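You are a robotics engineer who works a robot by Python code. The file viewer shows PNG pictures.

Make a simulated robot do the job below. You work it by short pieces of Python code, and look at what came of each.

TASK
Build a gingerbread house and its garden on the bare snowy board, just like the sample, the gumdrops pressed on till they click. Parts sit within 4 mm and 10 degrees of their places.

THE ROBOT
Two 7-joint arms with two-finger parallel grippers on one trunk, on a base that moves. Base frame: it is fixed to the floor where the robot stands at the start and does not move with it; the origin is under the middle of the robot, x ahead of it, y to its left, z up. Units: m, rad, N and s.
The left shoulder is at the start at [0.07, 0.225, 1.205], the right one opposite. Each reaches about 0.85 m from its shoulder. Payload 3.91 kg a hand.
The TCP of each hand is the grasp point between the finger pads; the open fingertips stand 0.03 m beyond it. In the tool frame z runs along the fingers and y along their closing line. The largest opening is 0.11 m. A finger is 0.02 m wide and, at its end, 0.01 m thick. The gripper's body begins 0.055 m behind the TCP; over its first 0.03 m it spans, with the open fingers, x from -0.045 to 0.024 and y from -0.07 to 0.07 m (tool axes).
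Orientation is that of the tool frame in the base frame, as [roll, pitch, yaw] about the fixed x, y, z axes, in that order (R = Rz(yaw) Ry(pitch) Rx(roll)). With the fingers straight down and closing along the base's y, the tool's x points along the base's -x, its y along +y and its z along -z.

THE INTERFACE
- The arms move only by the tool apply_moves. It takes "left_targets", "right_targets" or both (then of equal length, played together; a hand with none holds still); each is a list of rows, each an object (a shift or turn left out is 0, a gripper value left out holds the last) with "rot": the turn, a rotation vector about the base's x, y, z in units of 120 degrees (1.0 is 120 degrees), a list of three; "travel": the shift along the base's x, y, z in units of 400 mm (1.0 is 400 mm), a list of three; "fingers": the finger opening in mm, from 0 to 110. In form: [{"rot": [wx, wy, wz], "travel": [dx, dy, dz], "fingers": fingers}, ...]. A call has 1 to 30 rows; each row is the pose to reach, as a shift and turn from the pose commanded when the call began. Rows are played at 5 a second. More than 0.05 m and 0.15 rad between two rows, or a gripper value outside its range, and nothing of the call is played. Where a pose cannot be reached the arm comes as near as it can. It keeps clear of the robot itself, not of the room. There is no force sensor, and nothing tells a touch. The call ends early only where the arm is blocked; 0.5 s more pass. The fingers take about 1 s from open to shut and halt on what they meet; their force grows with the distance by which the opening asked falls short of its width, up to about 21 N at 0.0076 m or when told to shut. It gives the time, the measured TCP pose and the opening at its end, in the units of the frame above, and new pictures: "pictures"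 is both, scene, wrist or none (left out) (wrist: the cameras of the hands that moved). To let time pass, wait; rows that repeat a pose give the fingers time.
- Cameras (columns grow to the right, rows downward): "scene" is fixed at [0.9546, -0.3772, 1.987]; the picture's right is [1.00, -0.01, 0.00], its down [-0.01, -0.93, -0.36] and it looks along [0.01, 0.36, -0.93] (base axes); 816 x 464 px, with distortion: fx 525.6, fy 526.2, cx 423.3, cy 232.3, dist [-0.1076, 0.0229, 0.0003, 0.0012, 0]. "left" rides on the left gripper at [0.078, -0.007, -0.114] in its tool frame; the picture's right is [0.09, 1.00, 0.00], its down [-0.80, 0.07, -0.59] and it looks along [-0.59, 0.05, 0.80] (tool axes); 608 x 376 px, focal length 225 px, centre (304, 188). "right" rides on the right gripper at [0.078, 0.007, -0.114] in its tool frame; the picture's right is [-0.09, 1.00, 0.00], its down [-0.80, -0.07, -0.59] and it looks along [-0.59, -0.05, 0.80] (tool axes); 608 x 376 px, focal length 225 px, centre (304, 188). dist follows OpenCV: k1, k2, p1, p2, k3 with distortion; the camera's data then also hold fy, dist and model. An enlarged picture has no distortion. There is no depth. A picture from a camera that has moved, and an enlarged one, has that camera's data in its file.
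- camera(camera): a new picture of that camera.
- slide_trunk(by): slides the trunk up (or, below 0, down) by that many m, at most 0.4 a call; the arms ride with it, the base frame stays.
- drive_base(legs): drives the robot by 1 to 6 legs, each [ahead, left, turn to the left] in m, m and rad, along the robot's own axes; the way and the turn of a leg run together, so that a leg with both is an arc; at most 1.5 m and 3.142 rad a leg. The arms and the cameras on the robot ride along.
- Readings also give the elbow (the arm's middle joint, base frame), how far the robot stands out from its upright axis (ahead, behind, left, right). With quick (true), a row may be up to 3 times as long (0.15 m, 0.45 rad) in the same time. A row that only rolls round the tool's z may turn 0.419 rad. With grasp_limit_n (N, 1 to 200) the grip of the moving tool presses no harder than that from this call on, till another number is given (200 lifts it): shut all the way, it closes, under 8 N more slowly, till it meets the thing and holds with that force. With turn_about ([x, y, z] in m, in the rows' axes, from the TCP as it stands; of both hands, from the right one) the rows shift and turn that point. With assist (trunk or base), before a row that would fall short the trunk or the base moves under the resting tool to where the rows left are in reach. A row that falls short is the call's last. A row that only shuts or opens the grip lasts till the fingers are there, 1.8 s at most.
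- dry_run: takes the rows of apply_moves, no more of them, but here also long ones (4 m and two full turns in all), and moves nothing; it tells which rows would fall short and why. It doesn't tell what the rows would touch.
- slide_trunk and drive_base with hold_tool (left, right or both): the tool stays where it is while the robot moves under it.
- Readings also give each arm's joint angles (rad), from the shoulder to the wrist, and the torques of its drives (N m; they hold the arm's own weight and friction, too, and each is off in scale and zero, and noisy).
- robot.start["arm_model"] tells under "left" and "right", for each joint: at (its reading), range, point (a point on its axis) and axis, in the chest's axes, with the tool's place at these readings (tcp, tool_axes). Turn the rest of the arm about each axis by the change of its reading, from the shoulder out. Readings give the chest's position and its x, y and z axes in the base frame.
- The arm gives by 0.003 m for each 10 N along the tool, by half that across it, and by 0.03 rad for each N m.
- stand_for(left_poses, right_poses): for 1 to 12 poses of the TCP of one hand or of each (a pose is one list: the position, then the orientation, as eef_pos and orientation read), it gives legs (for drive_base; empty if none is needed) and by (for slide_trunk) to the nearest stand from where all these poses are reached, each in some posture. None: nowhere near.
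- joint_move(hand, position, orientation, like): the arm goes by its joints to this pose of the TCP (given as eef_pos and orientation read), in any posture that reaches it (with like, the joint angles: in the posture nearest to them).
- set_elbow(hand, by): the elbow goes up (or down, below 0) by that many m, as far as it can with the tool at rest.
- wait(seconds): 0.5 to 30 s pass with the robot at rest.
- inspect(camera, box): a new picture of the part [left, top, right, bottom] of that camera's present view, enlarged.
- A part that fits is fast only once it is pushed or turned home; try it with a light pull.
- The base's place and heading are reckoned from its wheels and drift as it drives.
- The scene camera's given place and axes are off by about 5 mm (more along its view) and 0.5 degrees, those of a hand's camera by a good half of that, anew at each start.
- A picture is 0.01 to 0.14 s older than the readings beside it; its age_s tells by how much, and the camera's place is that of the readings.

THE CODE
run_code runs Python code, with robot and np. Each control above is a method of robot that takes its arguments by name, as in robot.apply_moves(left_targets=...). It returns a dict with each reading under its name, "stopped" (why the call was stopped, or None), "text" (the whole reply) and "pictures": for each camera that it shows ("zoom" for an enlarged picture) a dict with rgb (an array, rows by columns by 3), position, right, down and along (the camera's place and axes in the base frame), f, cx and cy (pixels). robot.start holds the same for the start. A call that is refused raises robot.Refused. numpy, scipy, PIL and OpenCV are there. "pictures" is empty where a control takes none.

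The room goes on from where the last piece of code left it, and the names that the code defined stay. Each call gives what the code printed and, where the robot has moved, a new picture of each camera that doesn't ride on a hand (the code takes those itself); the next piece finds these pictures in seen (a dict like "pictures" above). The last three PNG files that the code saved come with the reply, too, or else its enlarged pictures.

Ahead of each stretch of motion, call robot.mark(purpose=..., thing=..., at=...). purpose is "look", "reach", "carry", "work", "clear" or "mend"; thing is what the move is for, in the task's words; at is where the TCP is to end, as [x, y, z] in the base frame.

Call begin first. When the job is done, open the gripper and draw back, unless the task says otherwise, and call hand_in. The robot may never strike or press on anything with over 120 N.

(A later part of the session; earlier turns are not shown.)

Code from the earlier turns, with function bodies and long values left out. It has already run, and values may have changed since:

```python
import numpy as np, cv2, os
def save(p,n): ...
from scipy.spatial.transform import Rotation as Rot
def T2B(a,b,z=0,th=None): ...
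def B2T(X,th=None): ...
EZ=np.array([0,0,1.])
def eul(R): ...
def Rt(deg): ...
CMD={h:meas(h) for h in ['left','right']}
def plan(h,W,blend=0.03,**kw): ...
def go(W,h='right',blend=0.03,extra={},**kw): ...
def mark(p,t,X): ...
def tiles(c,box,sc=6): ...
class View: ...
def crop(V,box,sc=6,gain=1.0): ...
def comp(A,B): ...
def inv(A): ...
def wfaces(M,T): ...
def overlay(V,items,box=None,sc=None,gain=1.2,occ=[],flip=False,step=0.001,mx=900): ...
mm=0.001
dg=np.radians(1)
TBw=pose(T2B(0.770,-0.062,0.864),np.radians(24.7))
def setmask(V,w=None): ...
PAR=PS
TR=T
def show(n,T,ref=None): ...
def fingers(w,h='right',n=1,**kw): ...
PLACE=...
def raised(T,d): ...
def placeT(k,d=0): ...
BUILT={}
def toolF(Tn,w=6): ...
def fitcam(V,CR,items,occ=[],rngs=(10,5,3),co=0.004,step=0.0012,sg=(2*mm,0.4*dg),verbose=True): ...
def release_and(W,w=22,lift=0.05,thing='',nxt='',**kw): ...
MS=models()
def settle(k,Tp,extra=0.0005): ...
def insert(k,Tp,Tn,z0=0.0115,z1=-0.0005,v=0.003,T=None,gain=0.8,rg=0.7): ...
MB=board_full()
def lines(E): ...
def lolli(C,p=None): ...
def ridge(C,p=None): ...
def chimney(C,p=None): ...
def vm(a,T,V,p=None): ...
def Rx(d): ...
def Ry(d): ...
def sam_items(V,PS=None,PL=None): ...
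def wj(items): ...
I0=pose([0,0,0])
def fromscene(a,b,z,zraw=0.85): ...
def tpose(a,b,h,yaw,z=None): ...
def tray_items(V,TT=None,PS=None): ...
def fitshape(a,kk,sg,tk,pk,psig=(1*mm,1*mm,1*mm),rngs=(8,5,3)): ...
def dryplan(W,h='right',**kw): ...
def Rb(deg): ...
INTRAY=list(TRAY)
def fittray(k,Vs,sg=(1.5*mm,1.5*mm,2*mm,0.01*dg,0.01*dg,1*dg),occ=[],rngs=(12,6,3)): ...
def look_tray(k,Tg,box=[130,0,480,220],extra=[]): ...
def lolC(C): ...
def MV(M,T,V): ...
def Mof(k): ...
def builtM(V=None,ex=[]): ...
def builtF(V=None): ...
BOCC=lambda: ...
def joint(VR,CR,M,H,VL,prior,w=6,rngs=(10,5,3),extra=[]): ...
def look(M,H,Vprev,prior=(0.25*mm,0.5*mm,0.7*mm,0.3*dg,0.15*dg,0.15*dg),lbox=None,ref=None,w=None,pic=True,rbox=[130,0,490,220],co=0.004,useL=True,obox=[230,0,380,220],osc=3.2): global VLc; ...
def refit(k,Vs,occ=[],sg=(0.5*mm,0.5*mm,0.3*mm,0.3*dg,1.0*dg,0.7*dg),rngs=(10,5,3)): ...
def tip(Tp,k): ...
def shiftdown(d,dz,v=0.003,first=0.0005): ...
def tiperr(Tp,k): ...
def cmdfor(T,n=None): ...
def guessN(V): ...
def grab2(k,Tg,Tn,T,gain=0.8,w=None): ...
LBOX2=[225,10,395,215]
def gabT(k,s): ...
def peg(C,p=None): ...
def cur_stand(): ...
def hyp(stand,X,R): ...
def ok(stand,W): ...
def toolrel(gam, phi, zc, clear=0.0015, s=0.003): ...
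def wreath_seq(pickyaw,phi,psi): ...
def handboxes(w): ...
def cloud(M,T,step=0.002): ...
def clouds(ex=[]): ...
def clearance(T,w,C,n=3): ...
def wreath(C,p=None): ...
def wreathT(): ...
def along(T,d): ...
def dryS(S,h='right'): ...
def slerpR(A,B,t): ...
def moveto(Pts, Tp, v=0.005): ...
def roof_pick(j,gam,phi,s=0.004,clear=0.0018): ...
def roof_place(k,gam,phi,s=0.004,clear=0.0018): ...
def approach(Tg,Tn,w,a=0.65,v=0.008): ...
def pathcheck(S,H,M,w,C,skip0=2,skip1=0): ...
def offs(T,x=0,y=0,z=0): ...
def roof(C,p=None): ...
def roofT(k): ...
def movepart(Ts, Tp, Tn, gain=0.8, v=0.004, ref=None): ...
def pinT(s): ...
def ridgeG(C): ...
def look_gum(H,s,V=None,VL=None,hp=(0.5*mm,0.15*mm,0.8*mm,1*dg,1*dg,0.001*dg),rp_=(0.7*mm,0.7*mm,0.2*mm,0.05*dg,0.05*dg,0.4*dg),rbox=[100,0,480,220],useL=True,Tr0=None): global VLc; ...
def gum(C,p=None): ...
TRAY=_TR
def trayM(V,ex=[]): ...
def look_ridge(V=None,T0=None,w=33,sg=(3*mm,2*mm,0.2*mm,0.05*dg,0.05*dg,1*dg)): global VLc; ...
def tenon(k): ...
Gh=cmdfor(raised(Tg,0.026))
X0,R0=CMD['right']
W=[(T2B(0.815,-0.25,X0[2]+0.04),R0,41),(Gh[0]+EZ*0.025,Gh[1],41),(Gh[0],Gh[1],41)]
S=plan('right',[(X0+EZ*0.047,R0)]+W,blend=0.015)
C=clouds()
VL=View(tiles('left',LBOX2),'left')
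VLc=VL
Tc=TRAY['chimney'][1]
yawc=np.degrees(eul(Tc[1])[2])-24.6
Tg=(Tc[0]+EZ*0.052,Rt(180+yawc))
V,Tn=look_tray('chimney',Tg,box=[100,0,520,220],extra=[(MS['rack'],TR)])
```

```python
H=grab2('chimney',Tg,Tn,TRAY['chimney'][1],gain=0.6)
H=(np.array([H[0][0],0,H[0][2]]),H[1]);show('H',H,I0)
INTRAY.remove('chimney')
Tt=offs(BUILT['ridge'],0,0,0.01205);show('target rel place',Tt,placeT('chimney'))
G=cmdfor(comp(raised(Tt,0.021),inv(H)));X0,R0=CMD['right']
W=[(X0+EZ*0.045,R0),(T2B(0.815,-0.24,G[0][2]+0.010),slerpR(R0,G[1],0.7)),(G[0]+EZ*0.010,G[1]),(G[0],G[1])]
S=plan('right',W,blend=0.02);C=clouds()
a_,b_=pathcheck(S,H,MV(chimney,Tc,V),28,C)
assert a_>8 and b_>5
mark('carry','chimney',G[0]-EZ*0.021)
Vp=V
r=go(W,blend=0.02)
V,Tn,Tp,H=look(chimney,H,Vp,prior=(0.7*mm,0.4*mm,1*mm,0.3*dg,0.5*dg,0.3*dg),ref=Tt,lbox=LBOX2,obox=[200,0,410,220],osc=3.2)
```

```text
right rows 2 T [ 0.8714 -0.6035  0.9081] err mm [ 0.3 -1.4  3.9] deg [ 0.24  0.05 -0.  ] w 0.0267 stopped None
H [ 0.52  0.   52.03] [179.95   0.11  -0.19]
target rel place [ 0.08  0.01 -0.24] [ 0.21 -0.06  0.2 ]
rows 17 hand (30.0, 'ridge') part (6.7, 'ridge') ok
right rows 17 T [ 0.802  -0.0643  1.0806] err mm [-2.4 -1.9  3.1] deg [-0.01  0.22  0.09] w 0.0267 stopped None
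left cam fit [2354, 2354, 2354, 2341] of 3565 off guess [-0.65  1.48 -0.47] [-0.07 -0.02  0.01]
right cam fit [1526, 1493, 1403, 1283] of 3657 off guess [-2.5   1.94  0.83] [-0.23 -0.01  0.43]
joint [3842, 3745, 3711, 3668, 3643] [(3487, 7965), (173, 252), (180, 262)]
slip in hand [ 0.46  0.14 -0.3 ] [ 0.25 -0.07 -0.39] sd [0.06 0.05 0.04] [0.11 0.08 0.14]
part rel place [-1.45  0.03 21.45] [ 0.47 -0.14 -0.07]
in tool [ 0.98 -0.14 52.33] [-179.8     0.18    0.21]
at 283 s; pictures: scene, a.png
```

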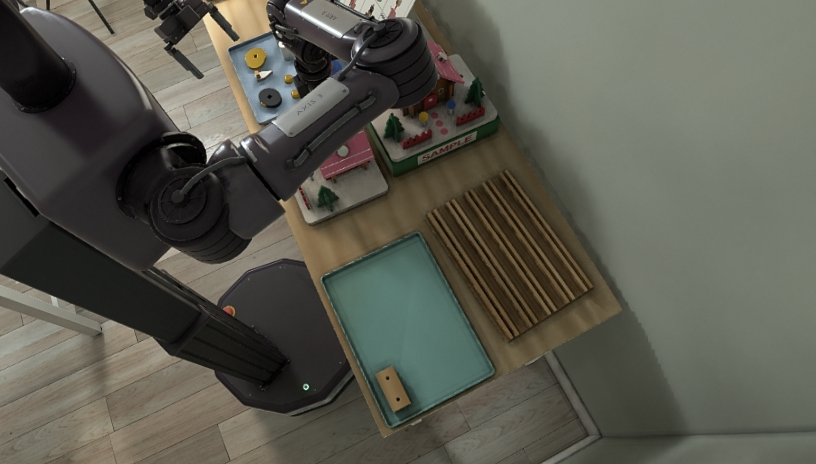

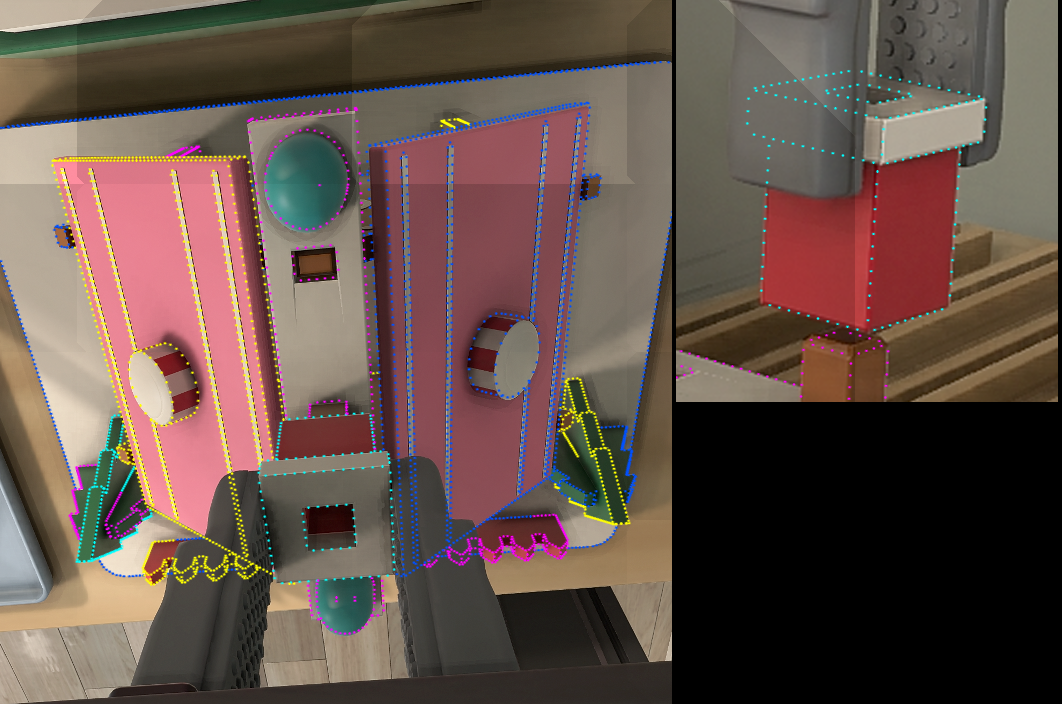

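```python
occ=wfaces(MV(chimney,Tp,VLc),Tp)+toolF(Tn,27.5)
refit('ridge',[VLc,V],occ=occ,sg=(0.4*mm,0.4*mm,0.3*mm,0.3*dg,0.3*dg,0.4*dg),rngs=(6,3))
Tt=offs(BUILT['ridge'],0,0,0.01205);show('part rel target',Tp,Tt)
r=insert('chimney',Tp,Tn,z0=0.0185,z1=0.009,v=0.0025,T=Tt,gain=0.75)
V,Tn,Tp,H=look(chimney,H,V,prior=(0.3*mm,0.2*mm,0.7*mm,0.3*dg,0.5*dg,0.2*dg),ref=Tt,lbox=LBOX2,obox=[200,0,410,220],osc=3.2)
```

```text
left 848/902 med 0.30 | right 422/487 med 0.24
ridge rel place [-0.37  0.41  0.01] [0.14 0.01 0.13]
part rel target [-0.98 -0.33 21.26] [ 0.54 -0.21  0.  ]
right rows 5 T [ 0.8029 -0.0637  1.0667] err mm [-2.4 -1.9  1.5] deg [-0.22 -0.1  -0.02] w 0.0267 stopped None
left cam fit [2255, 2255, 2254, 2254] of 3534 off guess [ 0.06  0.11 -0.22] [-0.01  0.   -0.02]
right cam fit [1629, 1532, 1505, 1370] of 3514 off guess [-0.62  0.98 -0.41] [-0.44 -0.35  0.02]
joint [3903, 3898, 3861, 3754, 3662] [(3569, 7664), (177, 252), (155, 258)]
slip in hand [-0.1  -0.   -0.07] [ 0.01  0.11 -0.1 ] sd [0.05 0.05 0.04] [0.11 0.07 0.12]
part rel place [ 0.1  -0.39  7.98] [-0.27 -0.3  -0.08]
in tool [ 0.88 -0.14 52.4 ] [-179.79    0.07    0.3 ]
at 284 s; pictures: scene, a.png
```

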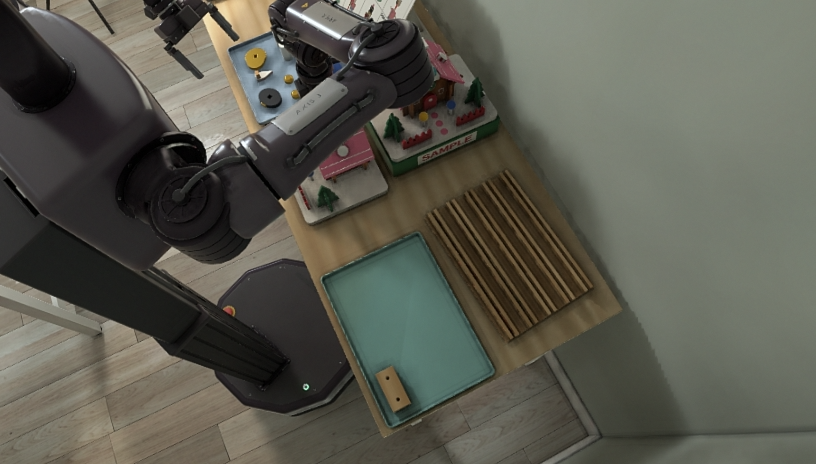

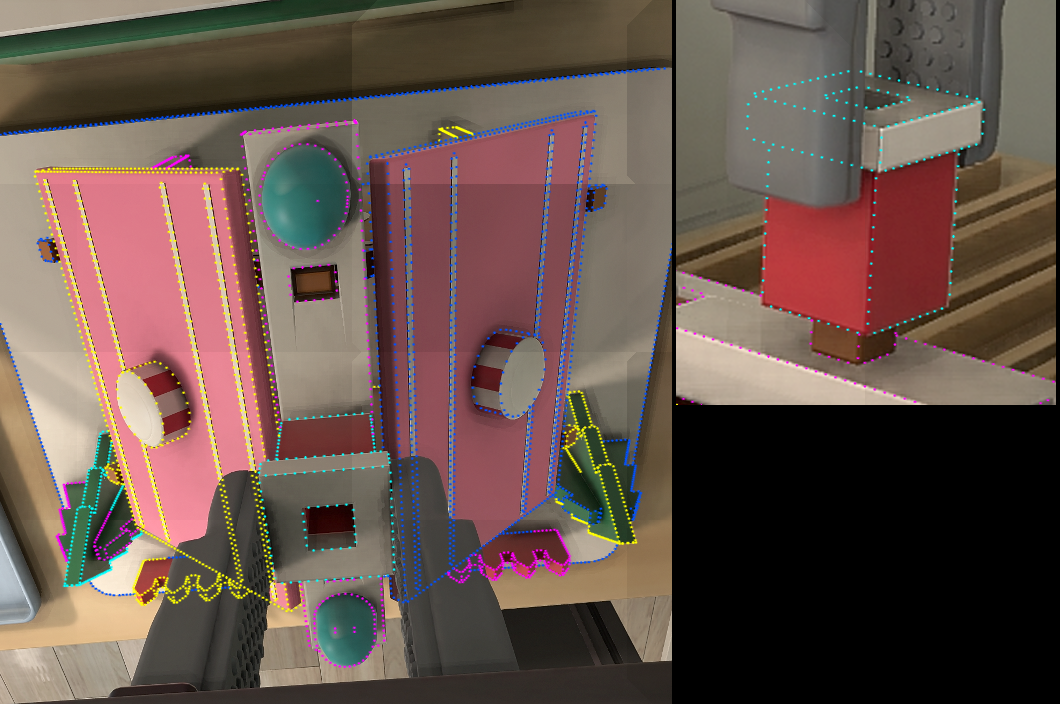

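```python
r=shiftdown(np.zeros(3),0.0086,v=0.003,first=0.003)
V,Tn,Tp,H=look(chimney,H,V,prior=(0.3*mm,0.2*mm,0.7*mm,0.3*dg,0.5*dg,0.2*dg),ref=Tt,lbox=LBOX2,obox=[200,0,410,220],osc=3.2)
show('rel place',Tp,placeT('chimney'))
```

```text
right rows 3 T [ 0.8017 -0.0635  1.0592] err mm [-3.6 -1.7  2.6] deg [-0.22 -0.1  -0.02] w 0.0267 stopped None
left cam fit [2295, 2294, 2294, 2294] of 3510 off guess [ 0.06 -0.06  0.24] [0.01 0.02 0.  ]
right cam fit [1563, 1559, 1526, 1493] of 3499 off guess [-0.66  0.23  1.66] [ 0.04 -0.04  0.  ]
joint [3751, 3747, 3736, 3622, 3598] [(3370, 7577), (184, 252), (196, 269)]
slip in hand [ 0.01 -0.    0.05] [-0.01  0.01 -0.03] sd [0.05 0.05 0.04] [0.1  0.07 0.12]
part rel place [-0.41 -0.02  1.04] [-0.25 -0.33 -0.12]
in tool [ 0.9  -0.13 52.35] [-179.79    0.06    0.33]
rel place [-0.82  0.31  0.98] [-0.11 -0.32  0.01]
at 285 s; pictures: scene, a.png
```

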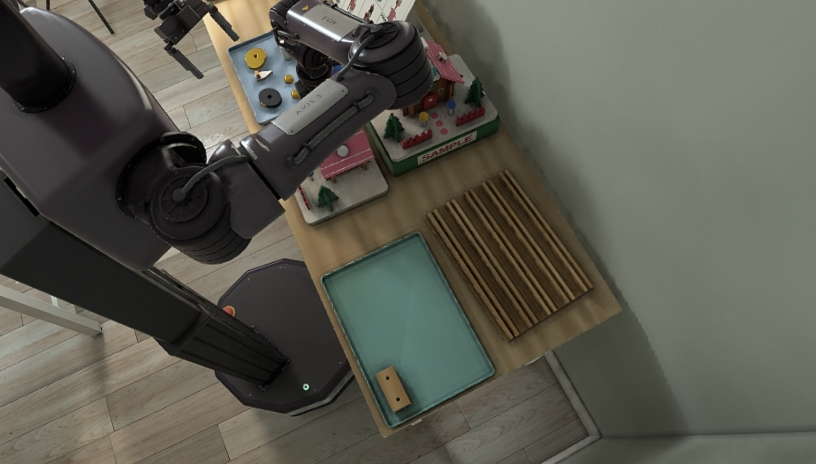

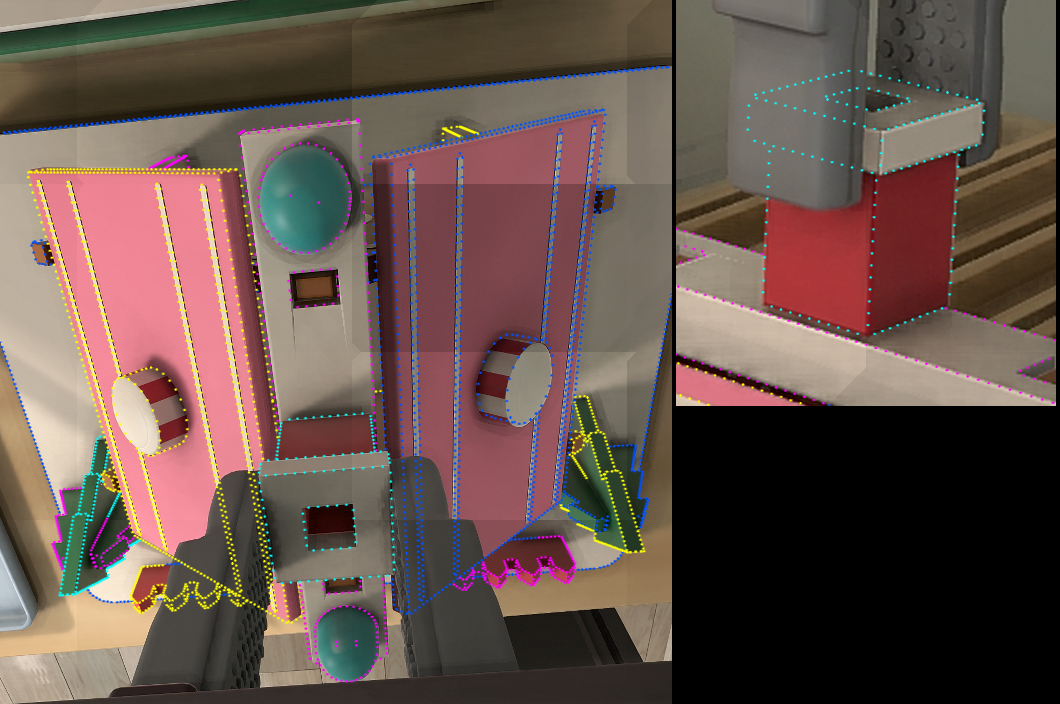

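```python
settle('chimney',Tp,extra=0.0003)
X0,R0=CMD['right'];E=T2B(0.72,-0.36,1.11)
W=[(X0+EZ*0.055,R0),(E,Rt(160))]
S=plan('right',W,blend=0.02);C=clouds();print(len(S),dryS(S),min(clearance((s[:3],Rot.from_rotvec(s[3:6]).as_matrix()@R0),46,C,1)[0] for s in S[1:]))
mark('clear','chimney',E)
fingers(46)
r=go(W,blend=0.02)
```

```text
right rows 1 T [ 0.8018 -0.0648  1.0594] err mm [-3.5 -3.   4.1] deg [-0.22 -0.16  0.15] w 0.0267 stopped None
11 row 8, 9, 10, 11 (row 8: joint 4 at its end (1 is at the shoulder); short by 0.015 m and 0. (36.1, 'chimney')
right rows 1 T [ 0.8023 -0.0634  1.0576] err mm [-3.  -1.7  2.3] deg [-0.28  0.01  0.03] w 0.0459 stopped None
Traceback (most recent call last):
  File "code147", line 7, in <module>
    r=go(W,blend=0.02)
  File "code24", line 50, in go
    def go(W,h='right',blend=0.03,extra={},**kw): return play({h:plan(h,W,blend,**kw)},**extra)
                                                         ~~~~^^^^^^^^^^^^^^^^^^^^^^^^^^^^^^^^^^
  File "code24", line 41, in play
    if 'every row' not in t: raise RuntimeError('DRY: '+t)
                             ^^^^^^^^^^^^^^^^^^^^^^^^^^^^^
RuntimeError: DRY: right hand would fall short: row 8, 9, 10, 11 (row 8: joint 4 at its end (1 is at the shoulder); short by 0.015 m and 0.017 rad; the last pose is in reach with the trunk moved by -0.35 m; with assist the robot looks for a place from which the rows are in reach)
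at 286 s; pictures: scene
```

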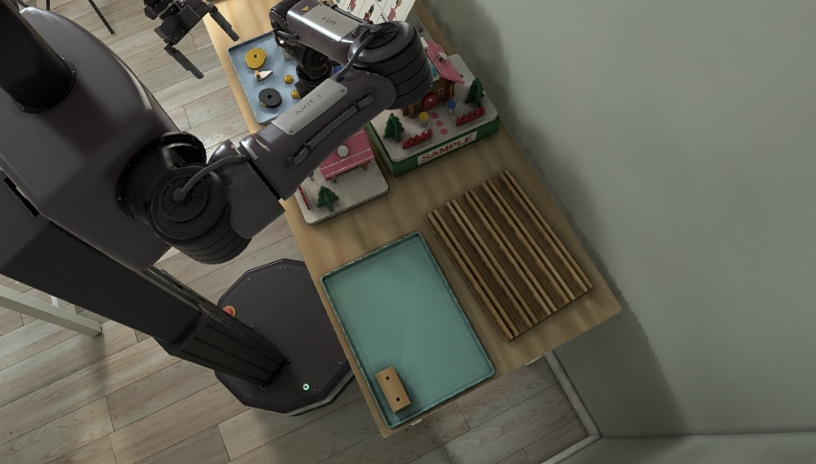

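```python
X0,R0=CMD['right'];ok=None
for E in [T2B(0.82,-0.40,1.10),T2B(0.84,-0.42,1.09),T2B(0.85,-0.45,1.06)]:
    W=[(X0+EZ*0.055,R0),(E,R0)]
    S=plan('right',W,blend=0.02);t=dryS(S);c=min(clearance((s[:3],R0),46,C,1)[0] for s in S[1:]);print(len(S),t,c)
    if t=='ok' and c[0]>8: ok=W;break
if ok:
    mark('clear','chimney',E);r=go(ok,blend=0.02)
```

```text
12 ok (34.7, 'chimney')
right rows 12 T [ 0.8184 -0.403   1.1024] err mm [-1.6 -3.   2.4] deg [-0.1   0.07 -0.02] w 0.0459 stopped None
at 289 s; pictures: scene
```

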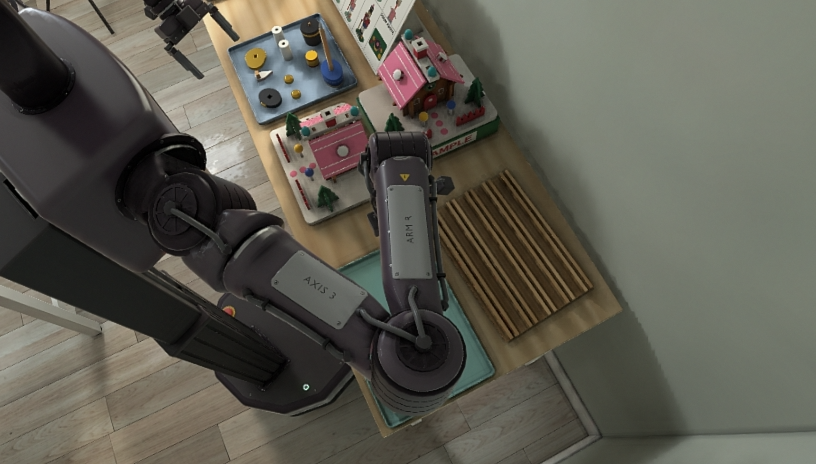

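```python
VL=View(tiles('left',[190,0,470,230]),'left');setmask(VL);fitcam(VL,VLc.CR,[(MB,TBw)]+builtM(VLc),co=0,rngs=(6,3),step=0.002);VLc=VL
VR=View(tiles('right',[0,0,230,230]),'right');setmask(VR);CR=guessN(VR);VR.C,VR.R=CR
fitcam(VR,CR,[(MB,TBw)]+builtM(CR[0]),co=0.004,step=0.0015)
for k in list(BUILT):
    if k=='peg' or k not in PLACE: continue
    try: refit(k,[VL,VR],sg=(1*mm,1*mm,1*mm,1*dg,1*dg,1*dg),rngs=(8,4,3))
    except Exception as e: print(k,'not seen',e)
save(crop(VL,[190,0,470,230],4.5,1.2)[::-1,::-1],'a.png')
save(crop(VR,[0,0,230,230],4,1.3),'b.png')
p=robot.inspect(camera='scene',box=[255,15,515,235])['pictures']['zoom']
from PIL import Image
Image.fromarray(p['rgb']).resize((p['rgb'].shape[1]*2,p['rgb'].shape[0]*2),Image.LANCZOS).save('c.png')
```

```text
left cam fit [2370, 2370] of 3672 off guess [ 0.4  -0.82  0.43] [0.03 0.04 0.  ]
right cam fit [1681, 1681, 1675, 1646] of 3148 off guess [-0.82 -0.52  1.63] [ 0.1  -0.08  0.24]
left 278/279 med 0.41 | right 139/143 med 0.14
wallR rel place [ 0.22 -0.27  0.2 ] [ 0.03 -0.11  0.53]
left 208/220 med 0.22 | right 119/122 med 0.11
wallL rel place [-0.01 -0.08  0.25] [0.06 0.13 0.74]
left 212/213 med 0.27
door rel place [-0.48 -0.63  0.17] [-0.22  0.12  0.26]
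left 209/227 med 0.33 | right 266/275 med 0.50
treeR rel place [ 0.38  0.41 -0.01] [ 0.52 -0.07 -0.51]
left 362/434 med 0.26 | right 398/445 med 0.44
treeR2 rel place [ 0.3  -0.8  -0.04] [ 0.02 -0.04  0.66]
left 419/421 med 0.41 | right 452/458 med 0.35
fenceR rel place [ 0.35  0.31 -0.06] [0.15 0.33 0.26]
left 88/98 med 0.28 | right 61/63 med 0.55
lolB rel place [ 0.23 -0.53 -0.1 ] [ 0.33 -0.05  0.05]
left 89/96 med 0.17
lolY rel place [-0.33 -0.11  0.03] [-0.13  0.15  0.09]
left 444/448 med 0.41 | right 283/288 med 0.32
fenceL rel place [0.19 0.27 0.18] [0.2  0.23 0.41]
left 250/260 med 0.42
treeL rel place [ 0.27 -0.13 -0.9 ] [ 0.48  0.38 -0.62]
left 435/448 med 0.40 | right 16/17 med 0.24
treeL2 rel place [0.27 0.14 0.17] [-0.05 -0.21  0.29]
left 251/255 med 0.42 | right 229/244 med 0.23
gabB rel place [ 0.03 -0.02 -0.12] [0.01 0.16 0.09]
left 243/258 med 0.12 | right 236/248 med 0.40
gabF rel place [ 0.52 -0.53 -0.31] [-0.05 -0.18  0.15]
left 185/245 med 0.60
wreath rel place [-0.26 -0.07 -0.41] [   0.06   -0.42 -115.34]
left 234/246 med 0.68 | right 1627/1790 med 0.18
roofR rel place [ 0.2  -0.22  0.08] [0.18 0.21 0.1 ]
left 1989/2089 med 0.13 | right 41/52 med 0.75
roofL rel place [ 0.23  0.16 -0.1 ] [0.05 0.09 0.14]
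left 747/757 med 0.16 | right 340/389 med 0.19
ridge rel place [-0.26 -0.39 -0.16] [0.09 0.02 0.41]
left 404/411 med 0.23 | right 35/36 med 0.19
chimney rel place [-0.78  0.21 -0.3 ] [ 0.32  0.12 -0.32]
at 289 s; pictures: a.png, b.png, c.png
```

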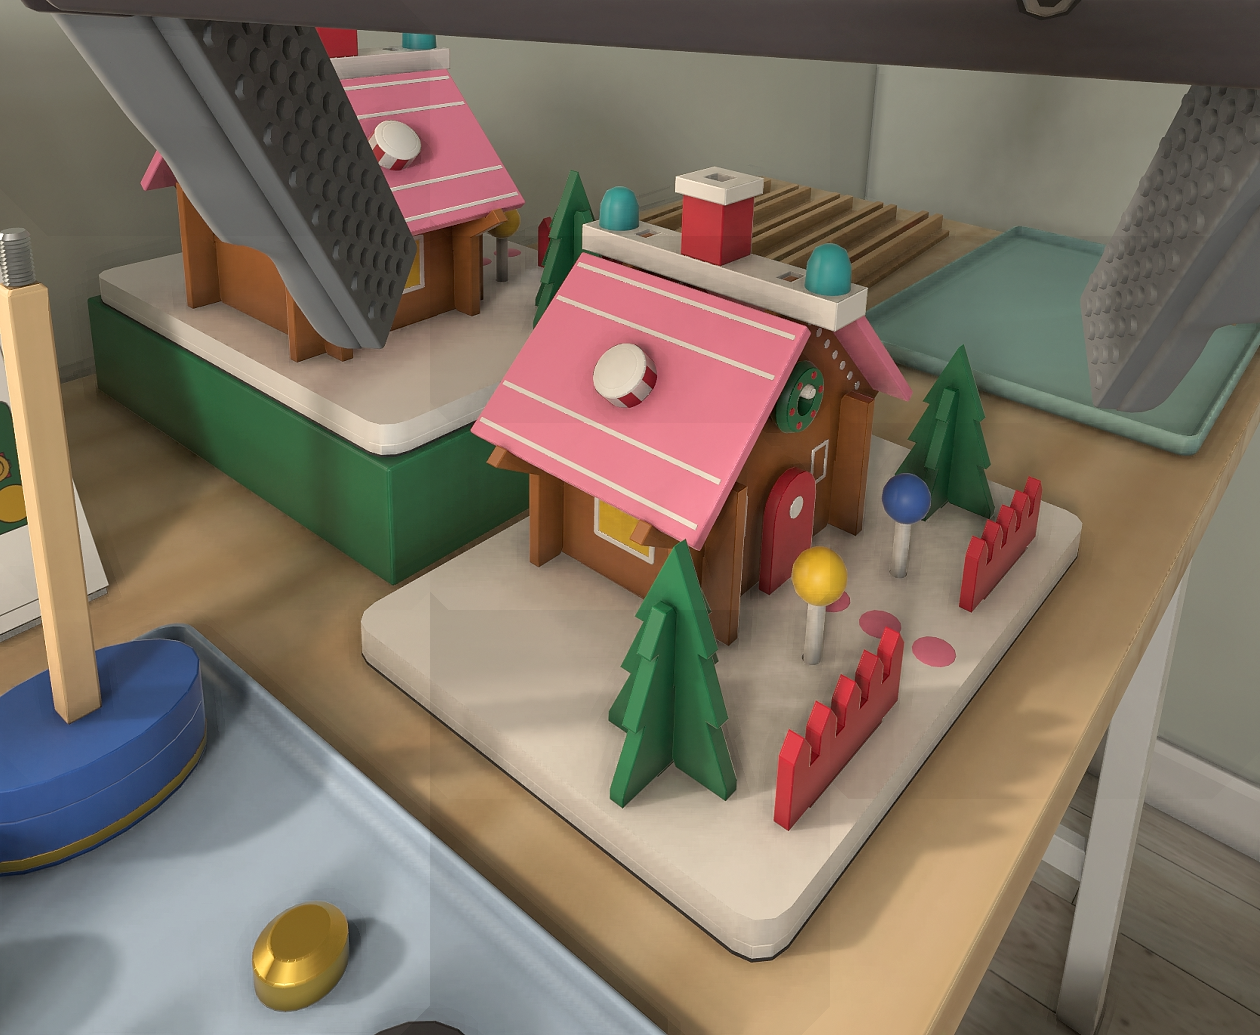

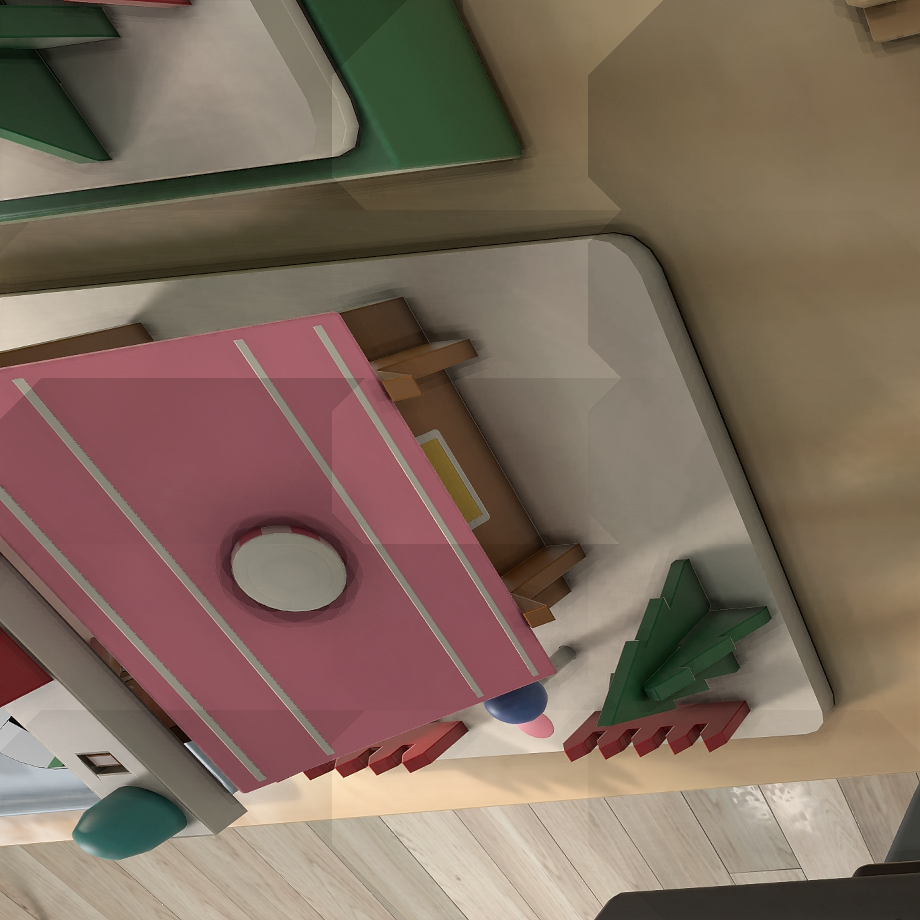

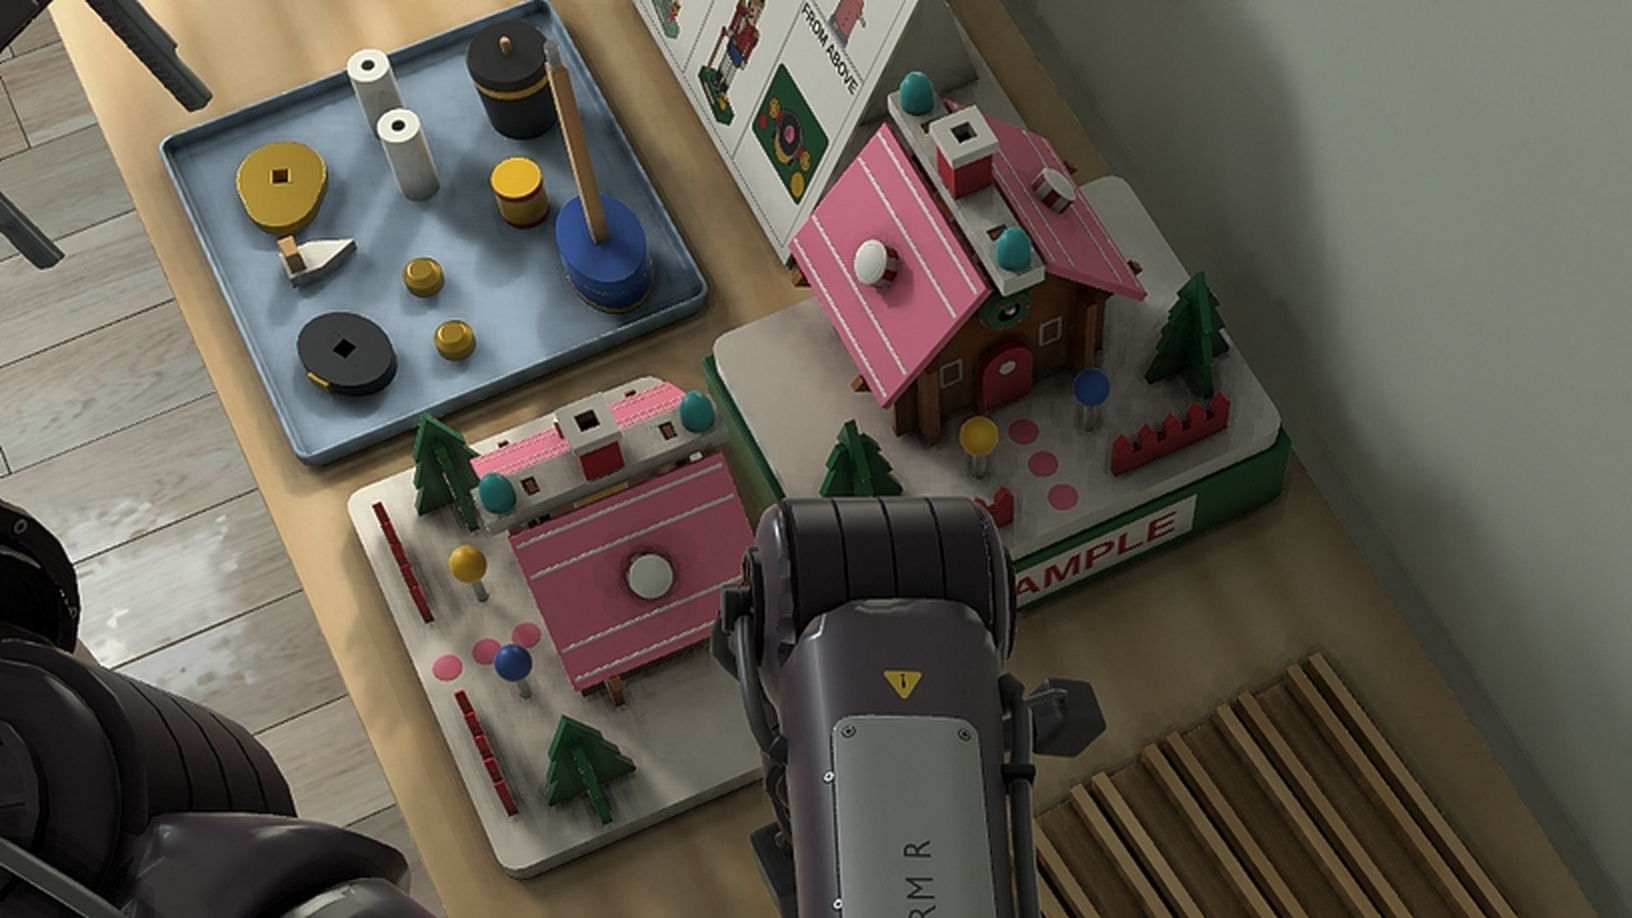

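```python
p=robot.inspect(camera='scene',box=[410,160,610,350])['pictures']['zoom']
Image.fromarray((255*(p['rgb']/255.)**0.7).astype(np.uint8)).resize((p['rgb'].shape[1]*2,p['rgb'].shape[0]*2),Image.LANCZOS).save('a.png')
p=robot.camera(camera='right')['pictures']['right']
Image.fromarray((255*(p['rgb']/255.)**0.8).astype(np.uint8)).resize((1216,752),Image.LANCZOS).save('b.png')
s0=robot.start['pictures']['scene']['rgb'];s1=robot.camera(camera='scene')['pictures']['scene']['rgb']
im=np.concatenate([s0[:,200:640],s1[:,200:640],((s0[:,200:640].astype(int)+s1[:,200:640])//2).astype(np.uint8)],1)
Image.fromarray(im).resize((int(im.shape[1]*1.4),int(im.shape[0]*1.4)),Image.LANCZOS).save('c.png')
```

```text
at 289 s; pictures: a.png, b.png, c.png
```

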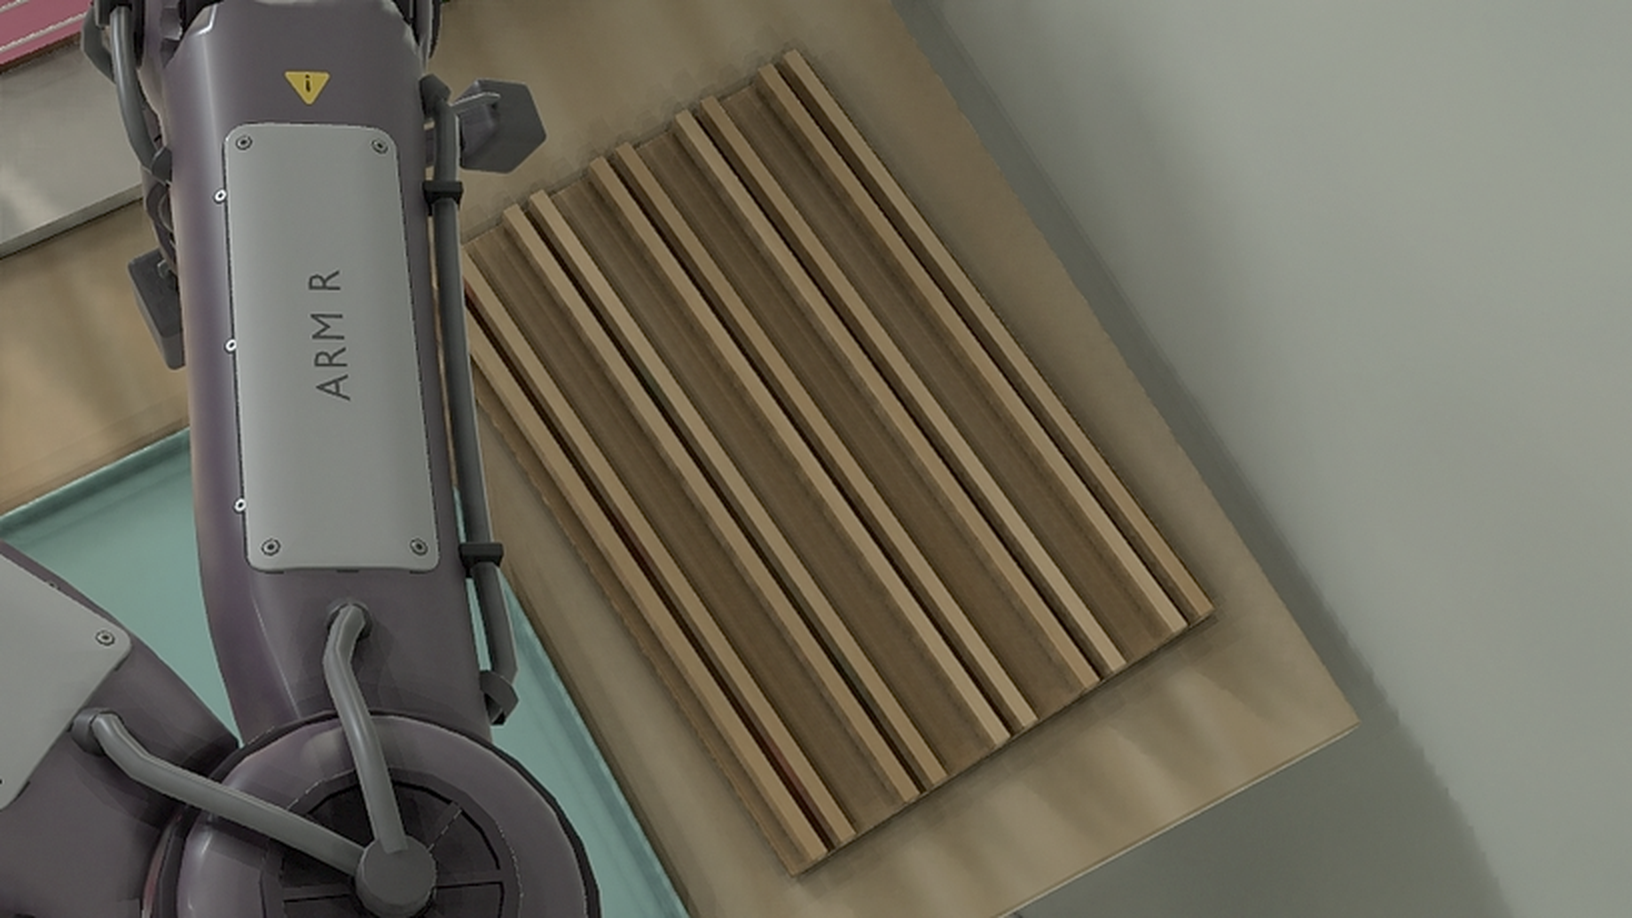

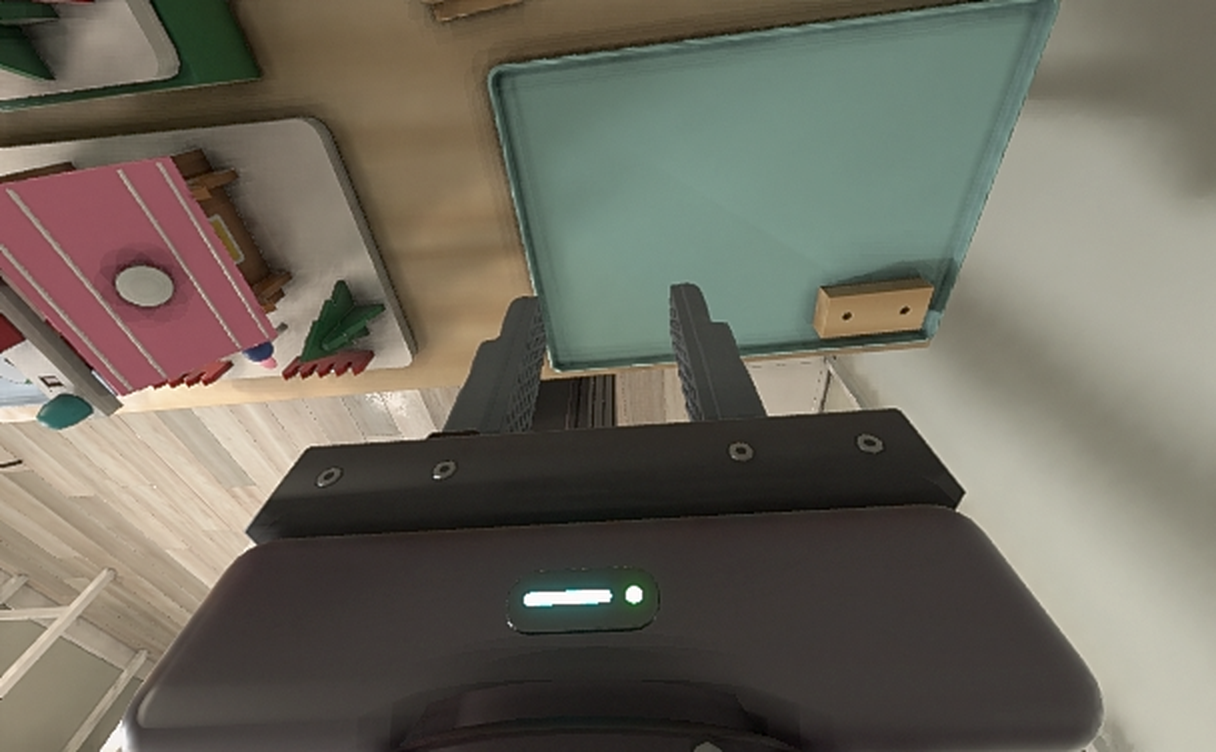

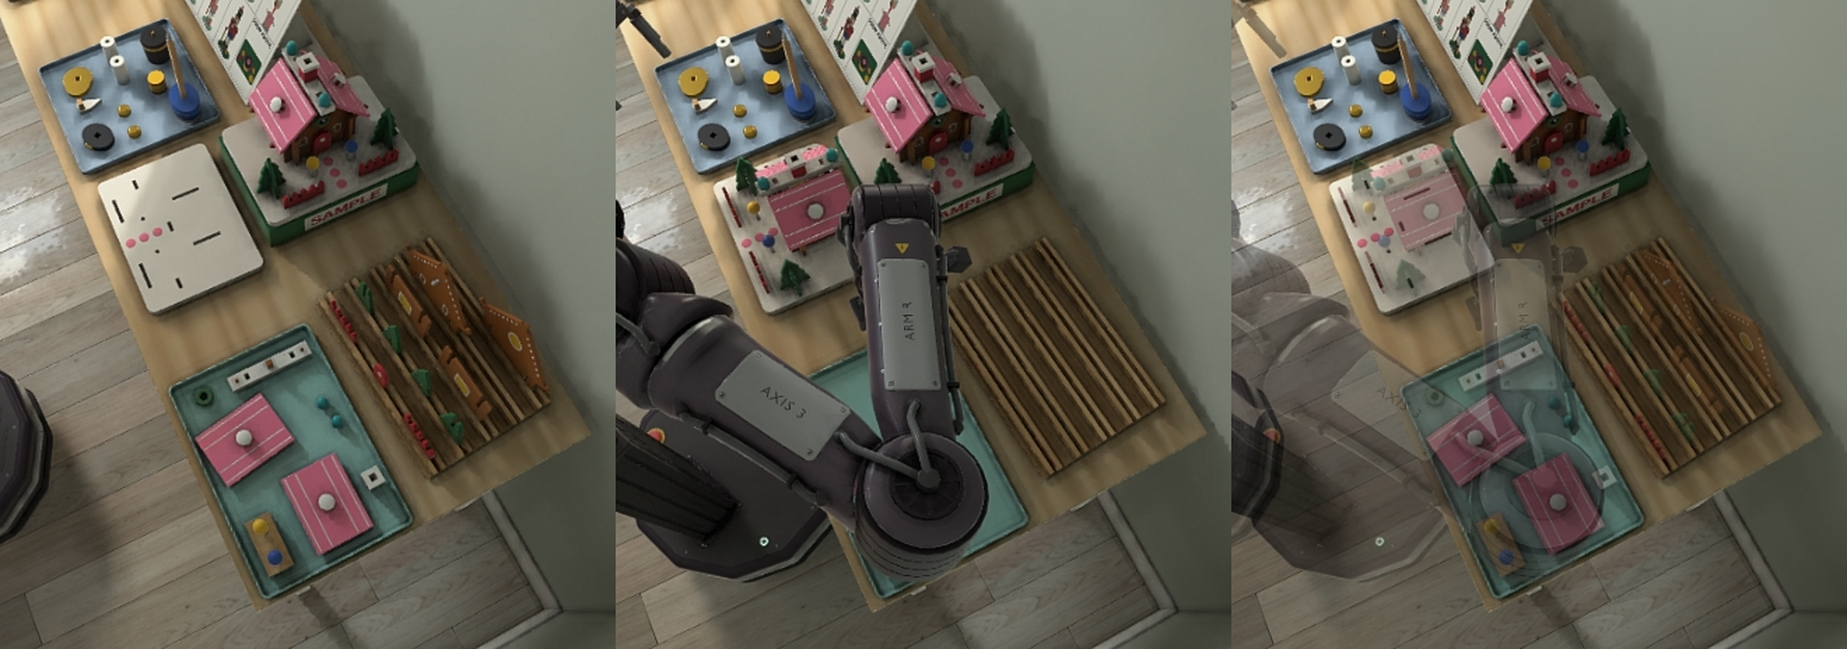

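Request:
hand_in()

```text
Handed in.
```

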